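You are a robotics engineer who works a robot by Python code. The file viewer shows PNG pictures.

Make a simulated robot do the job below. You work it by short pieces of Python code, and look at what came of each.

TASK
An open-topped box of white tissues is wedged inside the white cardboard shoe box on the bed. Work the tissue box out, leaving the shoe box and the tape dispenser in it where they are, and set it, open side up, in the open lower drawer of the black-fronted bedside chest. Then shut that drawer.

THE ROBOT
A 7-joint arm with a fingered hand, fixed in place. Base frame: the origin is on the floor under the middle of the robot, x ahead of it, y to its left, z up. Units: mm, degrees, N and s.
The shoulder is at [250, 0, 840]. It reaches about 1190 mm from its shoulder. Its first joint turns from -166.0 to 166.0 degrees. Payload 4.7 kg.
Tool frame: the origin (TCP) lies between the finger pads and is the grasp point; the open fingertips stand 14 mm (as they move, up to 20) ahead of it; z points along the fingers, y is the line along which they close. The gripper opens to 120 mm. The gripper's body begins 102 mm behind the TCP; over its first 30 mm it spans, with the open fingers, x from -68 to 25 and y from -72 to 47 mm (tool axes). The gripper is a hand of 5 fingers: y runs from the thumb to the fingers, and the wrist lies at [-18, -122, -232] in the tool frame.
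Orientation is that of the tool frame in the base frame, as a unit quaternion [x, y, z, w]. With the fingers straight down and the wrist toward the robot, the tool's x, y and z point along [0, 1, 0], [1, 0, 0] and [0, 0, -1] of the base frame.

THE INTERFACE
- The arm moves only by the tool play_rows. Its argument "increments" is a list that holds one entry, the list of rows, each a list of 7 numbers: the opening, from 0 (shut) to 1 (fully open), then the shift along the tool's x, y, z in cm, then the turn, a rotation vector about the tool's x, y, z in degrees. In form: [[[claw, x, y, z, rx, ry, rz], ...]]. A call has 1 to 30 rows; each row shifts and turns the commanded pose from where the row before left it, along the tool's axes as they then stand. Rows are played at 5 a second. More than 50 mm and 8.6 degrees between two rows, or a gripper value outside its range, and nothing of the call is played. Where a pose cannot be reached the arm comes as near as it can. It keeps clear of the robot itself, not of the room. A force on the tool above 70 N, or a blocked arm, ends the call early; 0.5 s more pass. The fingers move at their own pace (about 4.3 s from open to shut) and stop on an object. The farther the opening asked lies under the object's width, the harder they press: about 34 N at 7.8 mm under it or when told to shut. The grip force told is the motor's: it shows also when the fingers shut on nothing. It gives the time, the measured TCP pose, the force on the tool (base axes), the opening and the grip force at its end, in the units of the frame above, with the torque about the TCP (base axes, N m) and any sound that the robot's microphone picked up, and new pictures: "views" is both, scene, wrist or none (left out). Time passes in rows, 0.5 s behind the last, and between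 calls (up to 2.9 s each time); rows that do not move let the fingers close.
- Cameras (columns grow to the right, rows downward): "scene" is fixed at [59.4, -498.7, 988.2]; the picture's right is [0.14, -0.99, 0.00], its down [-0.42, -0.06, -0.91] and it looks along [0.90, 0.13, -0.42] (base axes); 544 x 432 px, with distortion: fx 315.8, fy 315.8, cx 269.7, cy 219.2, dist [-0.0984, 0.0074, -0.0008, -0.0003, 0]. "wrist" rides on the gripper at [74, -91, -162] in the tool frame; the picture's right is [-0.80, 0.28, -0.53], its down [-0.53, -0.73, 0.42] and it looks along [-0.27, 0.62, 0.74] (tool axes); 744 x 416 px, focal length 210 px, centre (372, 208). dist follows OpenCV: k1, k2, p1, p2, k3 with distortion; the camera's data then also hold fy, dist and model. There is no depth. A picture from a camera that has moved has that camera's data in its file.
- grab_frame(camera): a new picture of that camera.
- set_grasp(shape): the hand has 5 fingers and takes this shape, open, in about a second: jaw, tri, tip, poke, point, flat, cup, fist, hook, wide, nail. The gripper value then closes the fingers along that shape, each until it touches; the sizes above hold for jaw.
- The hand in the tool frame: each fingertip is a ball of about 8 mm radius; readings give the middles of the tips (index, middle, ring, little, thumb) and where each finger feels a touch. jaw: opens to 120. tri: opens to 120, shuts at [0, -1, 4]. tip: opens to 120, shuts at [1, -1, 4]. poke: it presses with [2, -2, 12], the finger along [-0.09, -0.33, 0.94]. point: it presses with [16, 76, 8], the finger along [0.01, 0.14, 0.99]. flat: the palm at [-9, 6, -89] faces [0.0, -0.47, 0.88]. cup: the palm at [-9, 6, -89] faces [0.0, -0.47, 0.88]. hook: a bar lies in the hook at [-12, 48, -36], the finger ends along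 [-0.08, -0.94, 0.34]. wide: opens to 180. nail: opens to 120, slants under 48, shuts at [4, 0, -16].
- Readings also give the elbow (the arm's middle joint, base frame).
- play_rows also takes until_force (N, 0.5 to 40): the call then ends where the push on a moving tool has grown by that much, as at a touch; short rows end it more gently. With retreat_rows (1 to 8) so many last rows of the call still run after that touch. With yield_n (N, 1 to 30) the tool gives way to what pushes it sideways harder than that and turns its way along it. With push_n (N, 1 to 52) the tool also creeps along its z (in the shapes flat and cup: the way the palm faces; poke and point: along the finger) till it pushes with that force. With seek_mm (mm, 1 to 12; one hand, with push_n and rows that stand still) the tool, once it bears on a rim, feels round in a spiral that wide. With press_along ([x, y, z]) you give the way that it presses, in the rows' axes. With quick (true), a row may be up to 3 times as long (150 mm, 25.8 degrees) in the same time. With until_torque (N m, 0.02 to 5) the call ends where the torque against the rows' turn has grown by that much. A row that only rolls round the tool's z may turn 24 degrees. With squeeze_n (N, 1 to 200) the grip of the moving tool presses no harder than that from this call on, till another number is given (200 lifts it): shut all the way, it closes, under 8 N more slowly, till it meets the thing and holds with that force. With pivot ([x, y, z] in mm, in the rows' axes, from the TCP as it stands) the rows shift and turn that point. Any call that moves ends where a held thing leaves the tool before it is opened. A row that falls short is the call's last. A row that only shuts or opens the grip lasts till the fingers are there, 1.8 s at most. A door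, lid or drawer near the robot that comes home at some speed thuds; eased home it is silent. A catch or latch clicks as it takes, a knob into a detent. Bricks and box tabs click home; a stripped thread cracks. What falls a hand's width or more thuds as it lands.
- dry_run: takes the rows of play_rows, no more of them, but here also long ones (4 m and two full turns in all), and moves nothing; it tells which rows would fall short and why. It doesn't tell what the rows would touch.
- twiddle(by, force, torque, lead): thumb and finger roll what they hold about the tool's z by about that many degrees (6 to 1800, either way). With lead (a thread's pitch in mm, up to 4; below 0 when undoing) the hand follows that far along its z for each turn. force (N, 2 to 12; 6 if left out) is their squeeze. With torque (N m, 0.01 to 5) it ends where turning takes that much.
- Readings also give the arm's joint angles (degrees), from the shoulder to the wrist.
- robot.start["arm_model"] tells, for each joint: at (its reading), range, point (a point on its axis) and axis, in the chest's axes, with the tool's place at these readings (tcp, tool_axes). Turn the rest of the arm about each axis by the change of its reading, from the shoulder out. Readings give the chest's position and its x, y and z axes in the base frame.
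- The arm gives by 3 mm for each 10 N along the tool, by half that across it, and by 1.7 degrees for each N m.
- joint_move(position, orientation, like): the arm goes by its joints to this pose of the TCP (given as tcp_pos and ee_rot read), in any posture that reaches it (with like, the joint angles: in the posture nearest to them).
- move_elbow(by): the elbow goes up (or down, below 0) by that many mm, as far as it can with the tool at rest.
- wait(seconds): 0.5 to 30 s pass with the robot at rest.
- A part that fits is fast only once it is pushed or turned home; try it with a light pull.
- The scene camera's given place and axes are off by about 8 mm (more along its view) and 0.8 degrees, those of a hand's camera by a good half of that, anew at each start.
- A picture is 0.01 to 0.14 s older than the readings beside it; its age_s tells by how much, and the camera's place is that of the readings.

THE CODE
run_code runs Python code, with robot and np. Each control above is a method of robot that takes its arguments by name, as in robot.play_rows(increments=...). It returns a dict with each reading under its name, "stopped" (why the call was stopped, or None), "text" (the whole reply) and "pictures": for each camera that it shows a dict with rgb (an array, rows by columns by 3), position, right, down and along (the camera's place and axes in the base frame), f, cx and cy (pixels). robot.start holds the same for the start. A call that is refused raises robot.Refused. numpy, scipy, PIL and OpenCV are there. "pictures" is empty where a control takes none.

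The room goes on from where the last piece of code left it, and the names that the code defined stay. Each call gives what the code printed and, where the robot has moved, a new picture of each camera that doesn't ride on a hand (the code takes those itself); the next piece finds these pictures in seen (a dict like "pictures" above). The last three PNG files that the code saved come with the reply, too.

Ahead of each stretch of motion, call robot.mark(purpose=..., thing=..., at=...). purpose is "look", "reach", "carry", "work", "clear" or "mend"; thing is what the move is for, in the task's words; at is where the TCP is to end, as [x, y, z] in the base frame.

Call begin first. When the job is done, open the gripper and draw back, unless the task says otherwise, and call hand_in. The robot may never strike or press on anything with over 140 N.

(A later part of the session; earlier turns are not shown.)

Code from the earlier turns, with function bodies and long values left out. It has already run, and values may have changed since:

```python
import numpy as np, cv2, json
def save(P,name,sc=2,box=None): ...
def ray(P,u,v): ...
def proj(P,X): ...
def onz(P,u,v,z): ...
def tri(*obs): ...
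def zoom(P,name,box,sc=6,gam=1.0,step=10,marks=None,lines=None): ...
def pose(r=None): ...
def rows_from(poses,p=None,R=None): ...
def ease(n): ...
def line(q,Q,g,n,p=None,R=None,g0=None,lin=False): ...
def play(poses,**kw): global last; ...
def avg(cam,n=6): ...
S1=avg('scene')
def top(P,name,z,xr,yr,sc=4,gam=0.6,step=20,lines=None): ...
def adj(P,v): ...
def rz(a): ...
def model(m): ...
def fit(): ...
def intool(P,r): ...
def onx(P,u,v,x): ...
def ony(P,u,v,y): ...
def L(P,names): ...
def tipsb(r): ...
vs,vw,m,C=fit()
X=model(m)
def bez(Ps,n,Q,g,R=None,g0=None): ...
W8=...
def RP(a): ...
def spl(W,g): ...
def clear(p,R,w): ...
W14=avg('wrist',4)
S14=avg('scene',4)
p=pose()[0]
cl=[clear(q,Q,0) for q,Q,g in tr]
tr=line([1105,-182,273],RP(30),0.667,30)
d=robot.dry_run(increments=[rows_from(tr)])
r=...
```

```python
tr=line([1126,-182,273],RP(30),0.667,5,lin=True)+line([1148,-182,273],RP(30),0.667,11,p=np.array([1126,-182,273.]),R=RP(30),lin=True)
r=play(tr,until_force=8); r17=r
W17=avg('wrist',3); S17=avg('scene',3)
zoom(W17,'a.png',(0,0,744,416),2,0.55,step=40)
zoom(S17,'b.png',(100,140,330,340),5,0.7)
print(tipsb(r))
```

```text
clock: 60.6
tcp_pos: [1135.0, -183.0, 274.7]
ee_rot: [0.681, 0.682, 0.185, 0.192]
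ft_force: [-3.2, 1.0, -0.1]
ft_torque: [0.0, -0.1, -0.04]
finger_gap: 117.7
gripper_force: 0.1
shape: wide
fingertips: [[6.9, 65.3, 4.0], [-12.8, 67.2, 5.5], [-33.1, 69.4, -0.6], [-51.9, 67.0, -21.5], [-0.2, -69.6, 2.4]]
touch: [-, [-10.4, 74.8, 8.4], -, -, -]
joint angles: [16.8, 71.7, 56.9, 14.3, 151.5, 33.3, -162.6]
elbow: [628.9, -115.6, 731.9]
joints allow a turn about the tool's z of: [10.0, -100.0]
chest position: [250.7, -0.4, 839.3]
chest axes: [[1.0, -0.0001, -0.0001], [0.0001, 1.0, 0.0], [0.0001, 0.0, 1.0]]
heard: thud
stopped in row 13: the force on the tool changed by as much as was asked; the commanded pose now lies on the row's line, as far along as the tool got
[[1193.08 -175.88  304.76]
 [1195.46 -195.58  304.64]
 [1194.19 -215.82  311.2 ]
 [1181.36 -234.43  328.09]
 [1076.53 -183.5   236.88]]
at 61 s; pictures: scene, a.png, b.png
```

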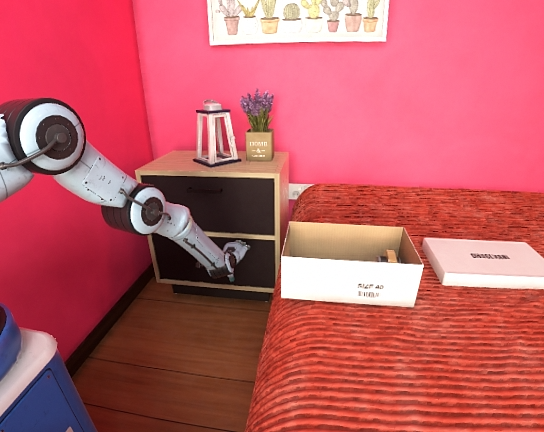

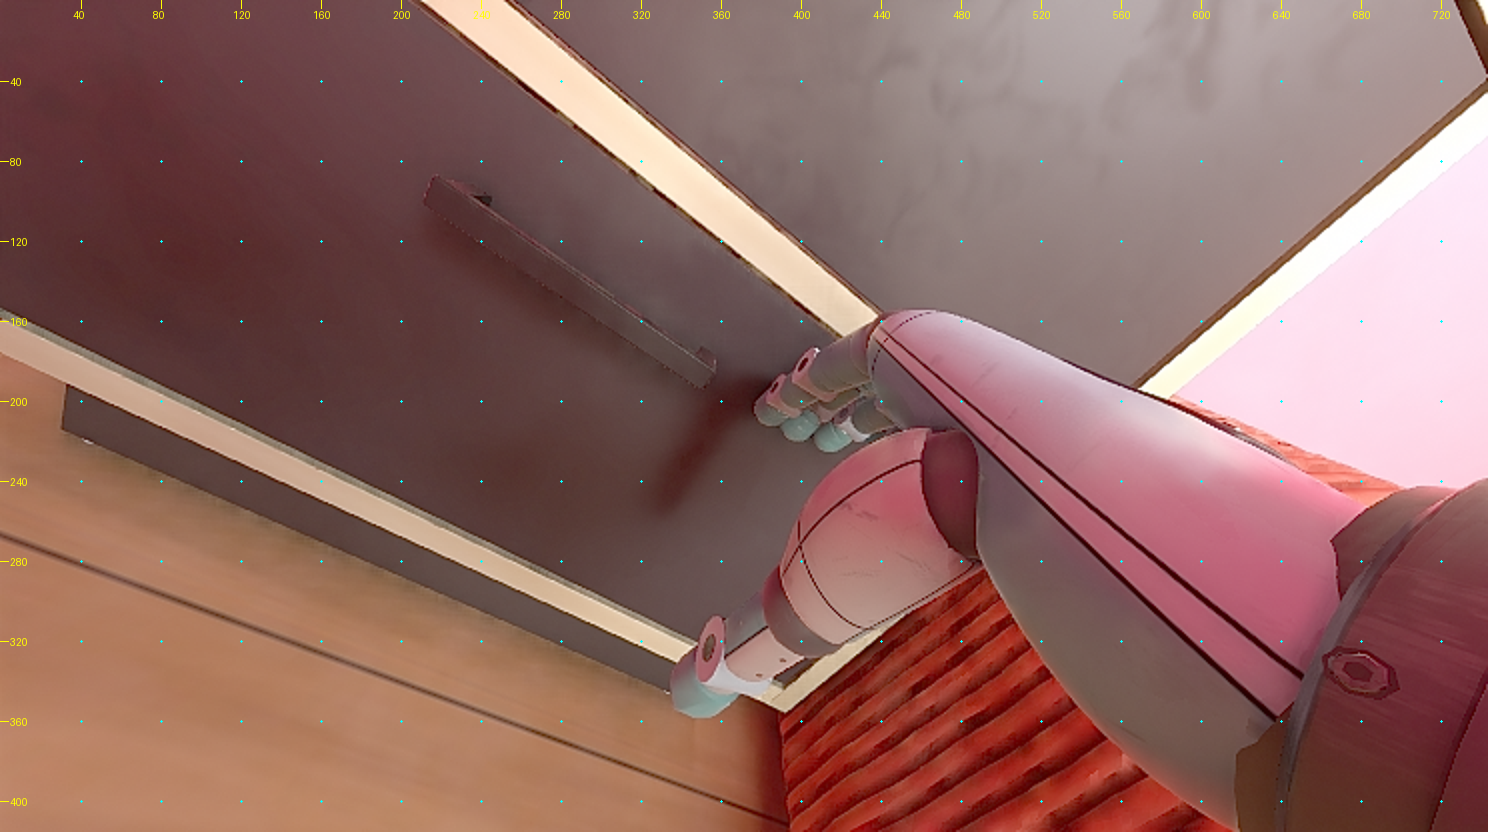

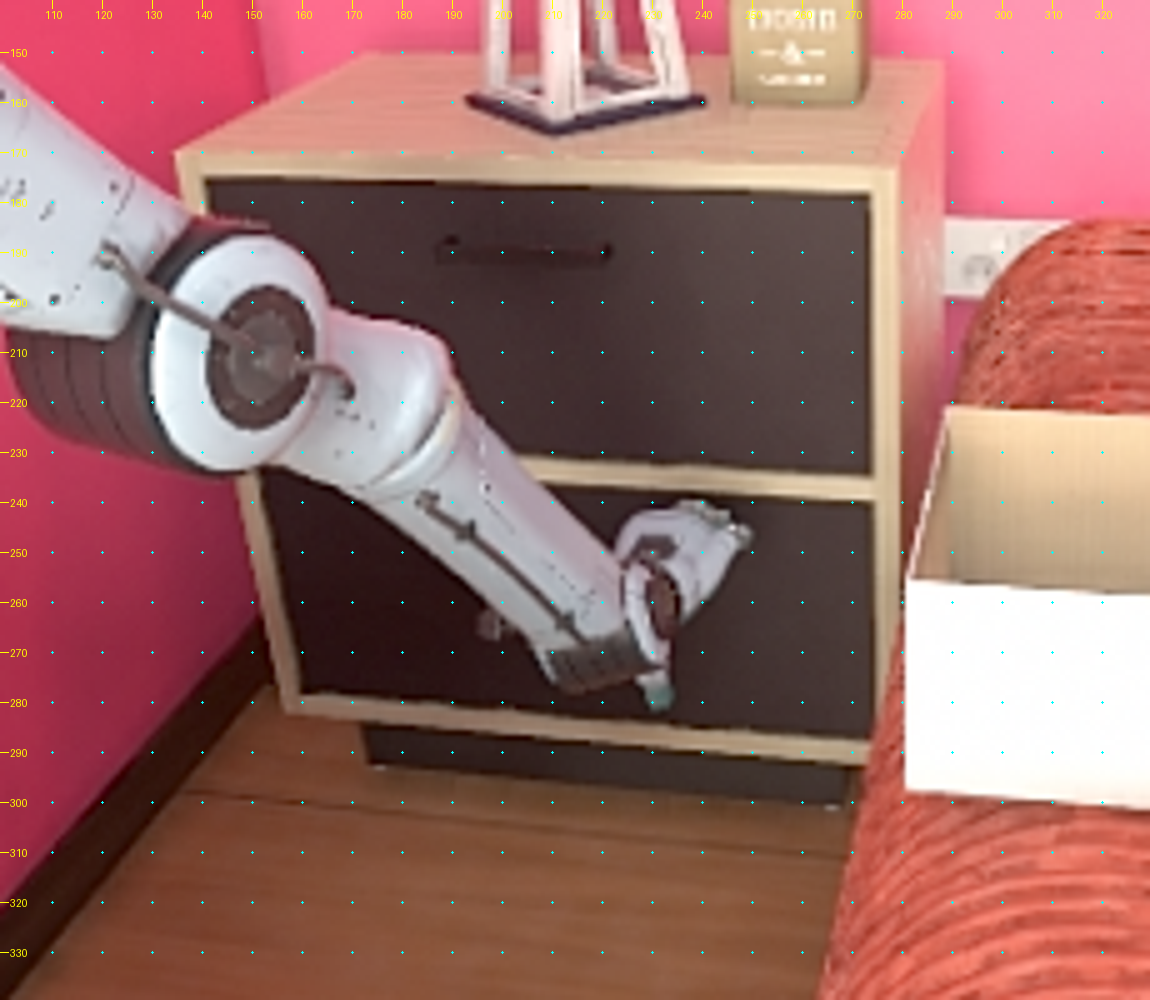

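```python
p=pose()[0]
tr=spl([[0,*p,30.8],[1,1131,-183,275,30.6],[5,1075,-185,300,27],[10,990,-188,385,18],[13,963,-190,425,15],[14,960,-190,430,15]],lambda i:0.667 if i<4 else 1)
d=robot.dry_run(increments=[rows_from(tr)]); print(d['text'])
if 'every row is in reach' in d['text']:
    robot.mark(purpose='clear',thing='lower drawer',at=[960,-190,430])
    r=play(tr); r18=r
    W18=avg('wrist',3); S18=avg('scene',5)
    zoom(W18,'a.png',(0,0,744,416),2,0.55,step=40)
    zoom(S18,'b.png',(100,80,330,340),4.5,0.7)
    both=np.vstack([S1['rgb'][210:320,270:544],S18['rgb'][210:320,270:544]]); save(both,'c.png',5)
```

```text
every row is in reach
fingertips at the last pose, as now bent (base frame): [[1026.0, -183.0, 444.0], [1028.0, -203.0, 443.0], [1029.0, -223.0, 448.0], [1022.0, -241.0, 469.0], [896.0, -190.0, 412.0]]
clock: 64.0
tcp_pos: [962.3, -190.1, 431.7]
ee_rot: [0.704, 0.7, 0.089, 0.083]
ft_force: [-0.7, 0.4, -0.3]
ft_torque: [-0.02, -0.03, -0.01]
finger_gap: 179.2
gripper_force: 0.0
shape: wide
fingertips: [[7.5, 97.6, -19.3], [-13.4, 99.8, -17.6], [-32.9, 98.7, -22.2], [-53.9, 91.2, -43.8], [-0.6, -98.9, -18.8]]
joint angles: [21.1, 19.6, 84.7, 43.2, 134.4, 23.1, -150.0]
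elbow: [537.2, -110.1, 970.4]
joints allow a turn about the tool's z of: [10.0, -140.0]
chest position: [250.7, -0.3, 839.3]
chest axes: [[1.0, 0.0, -0.0001], [0.0, 1.0, 0.0], [0.0001, 0.0, 1.0]]
at 64 s; pictures: scene, a.png, b.png, c.png
```

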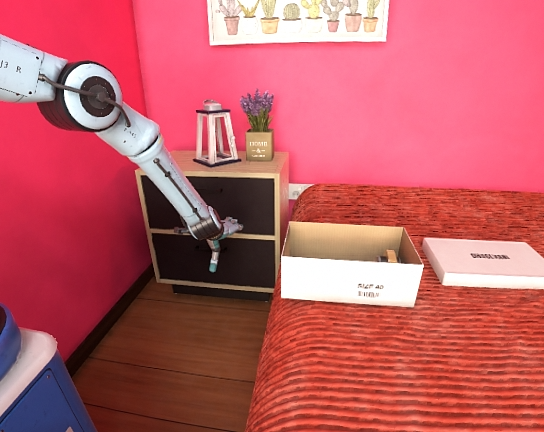

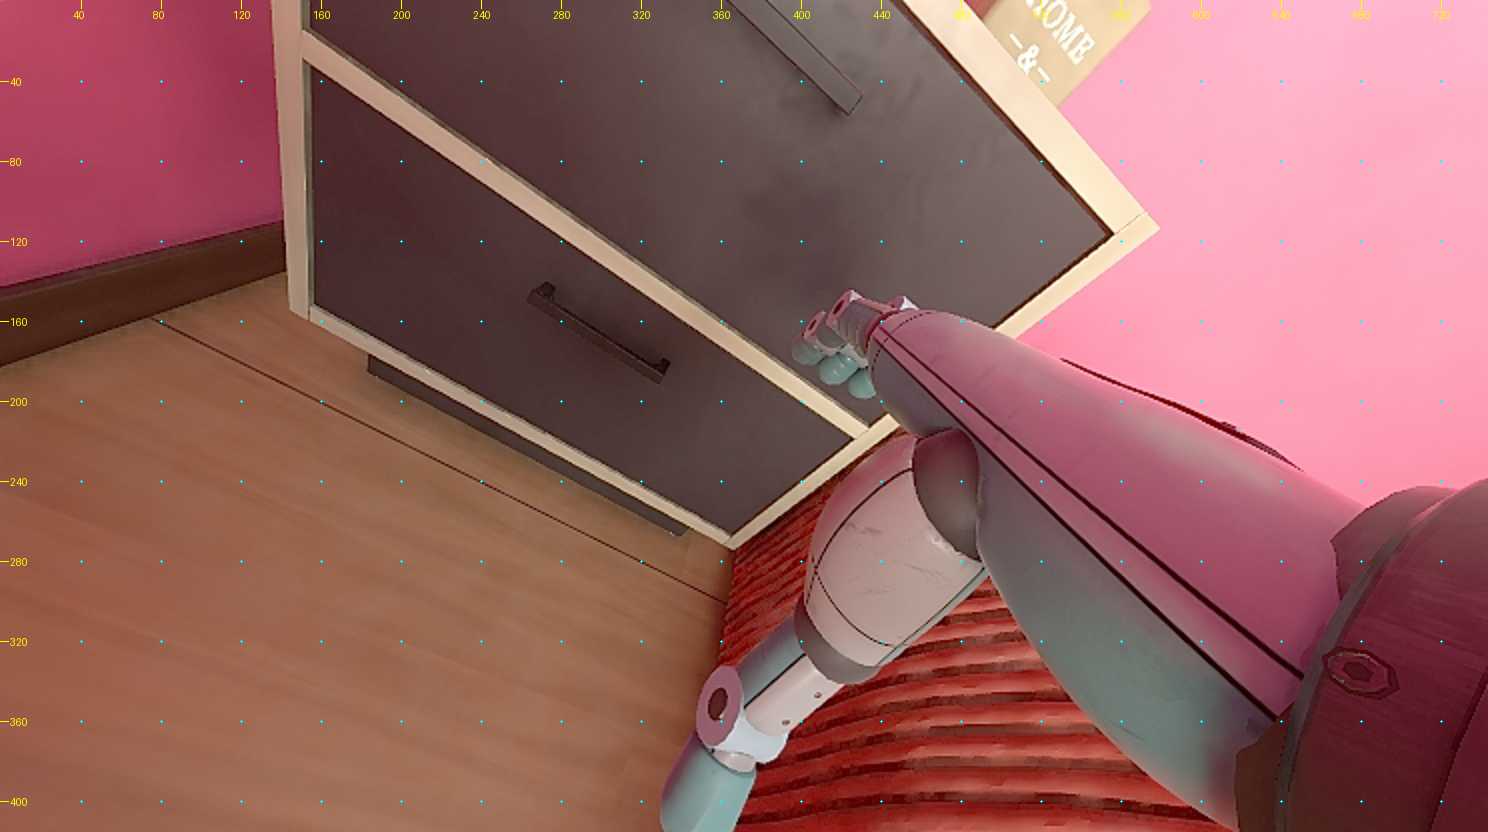

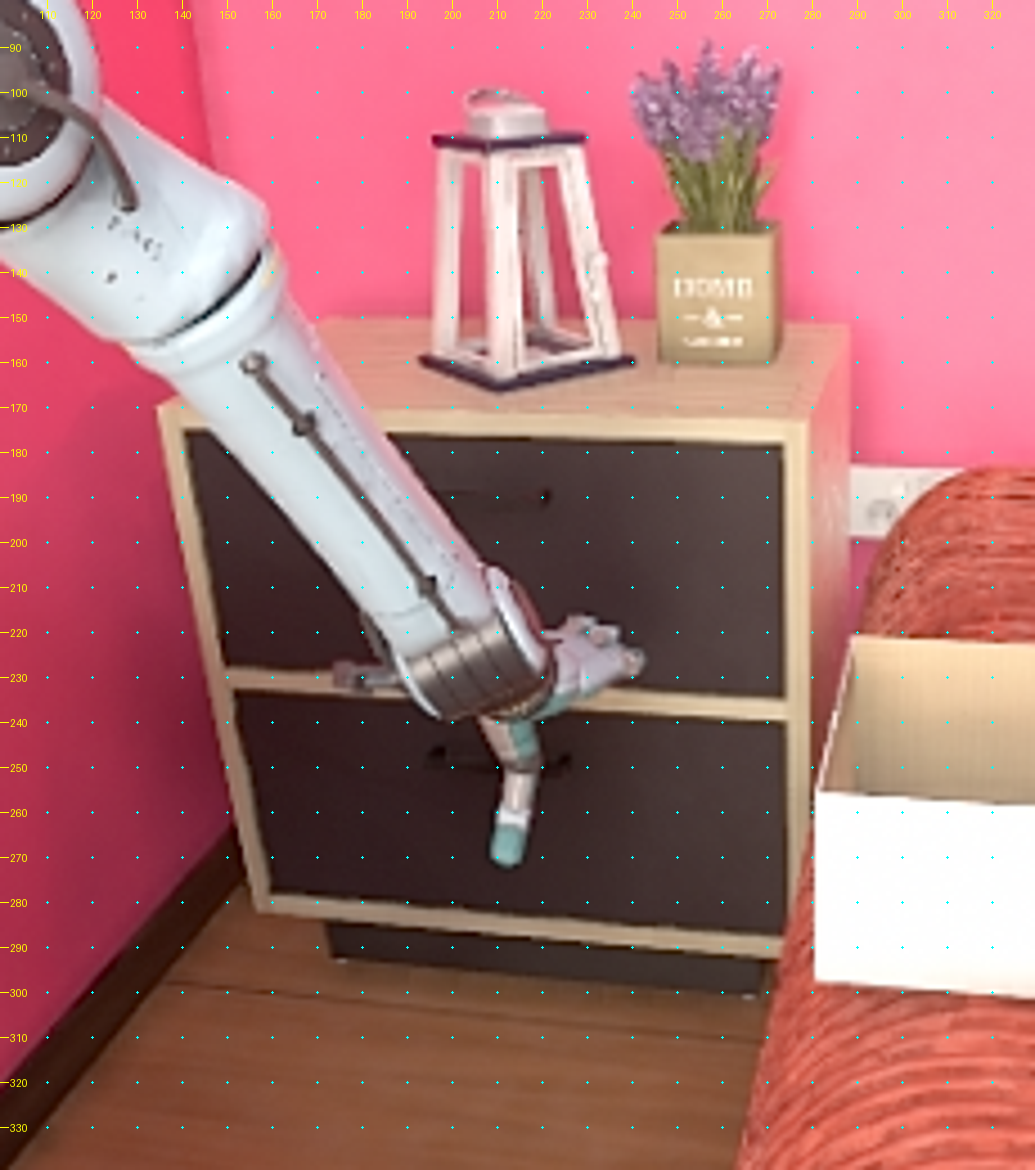

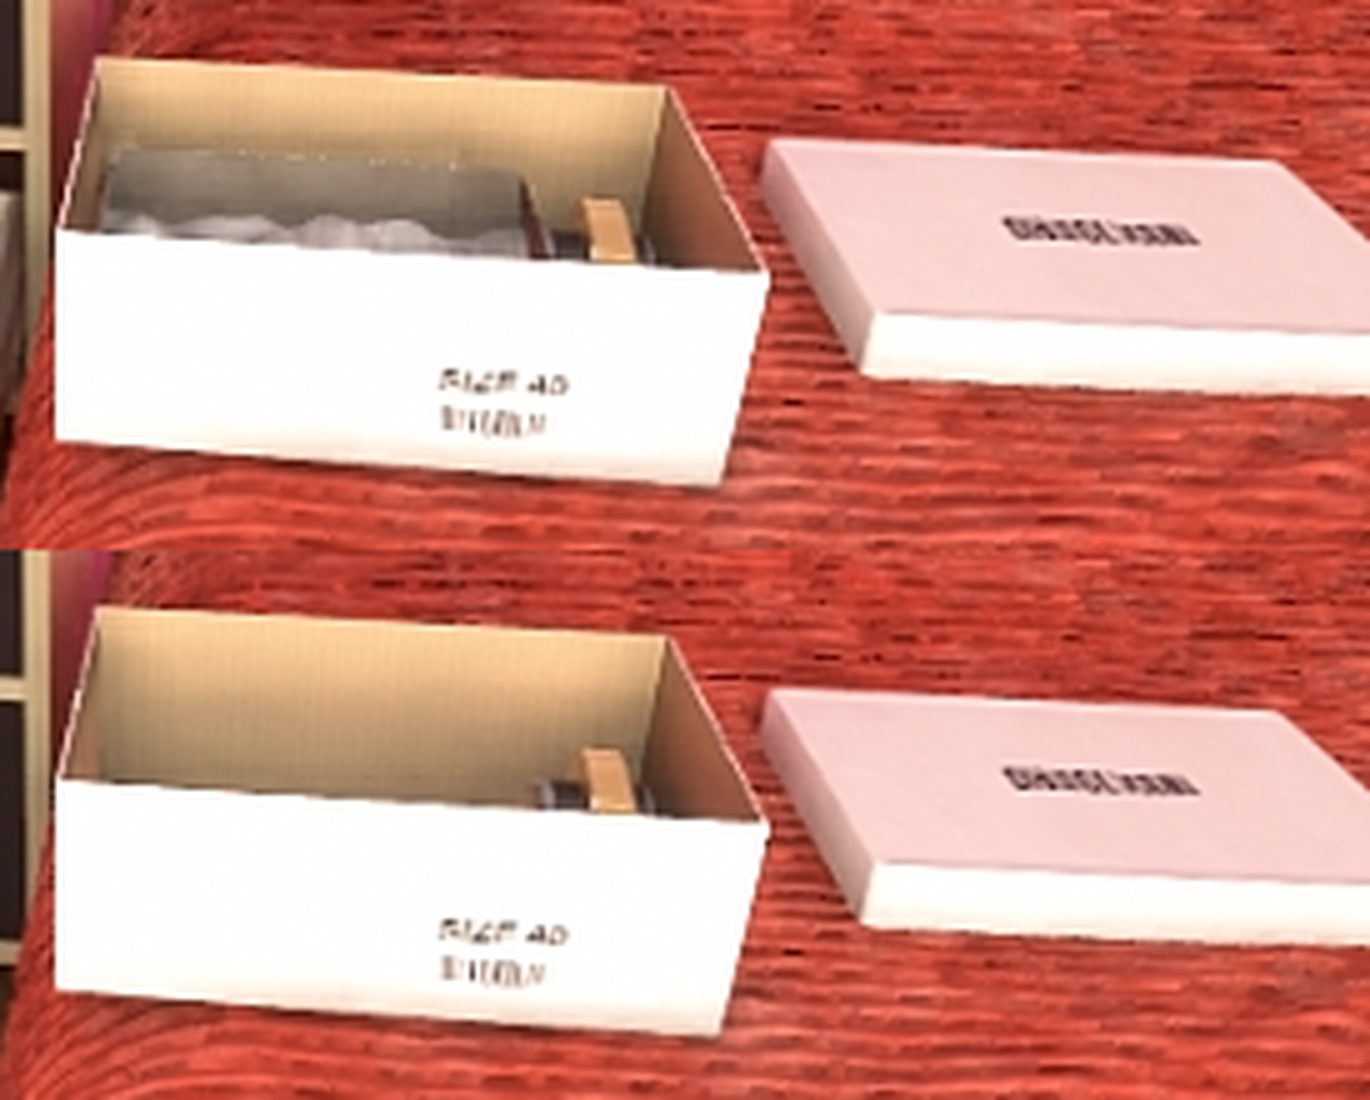

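Request:
hand_in()

```text
Handed in.
```

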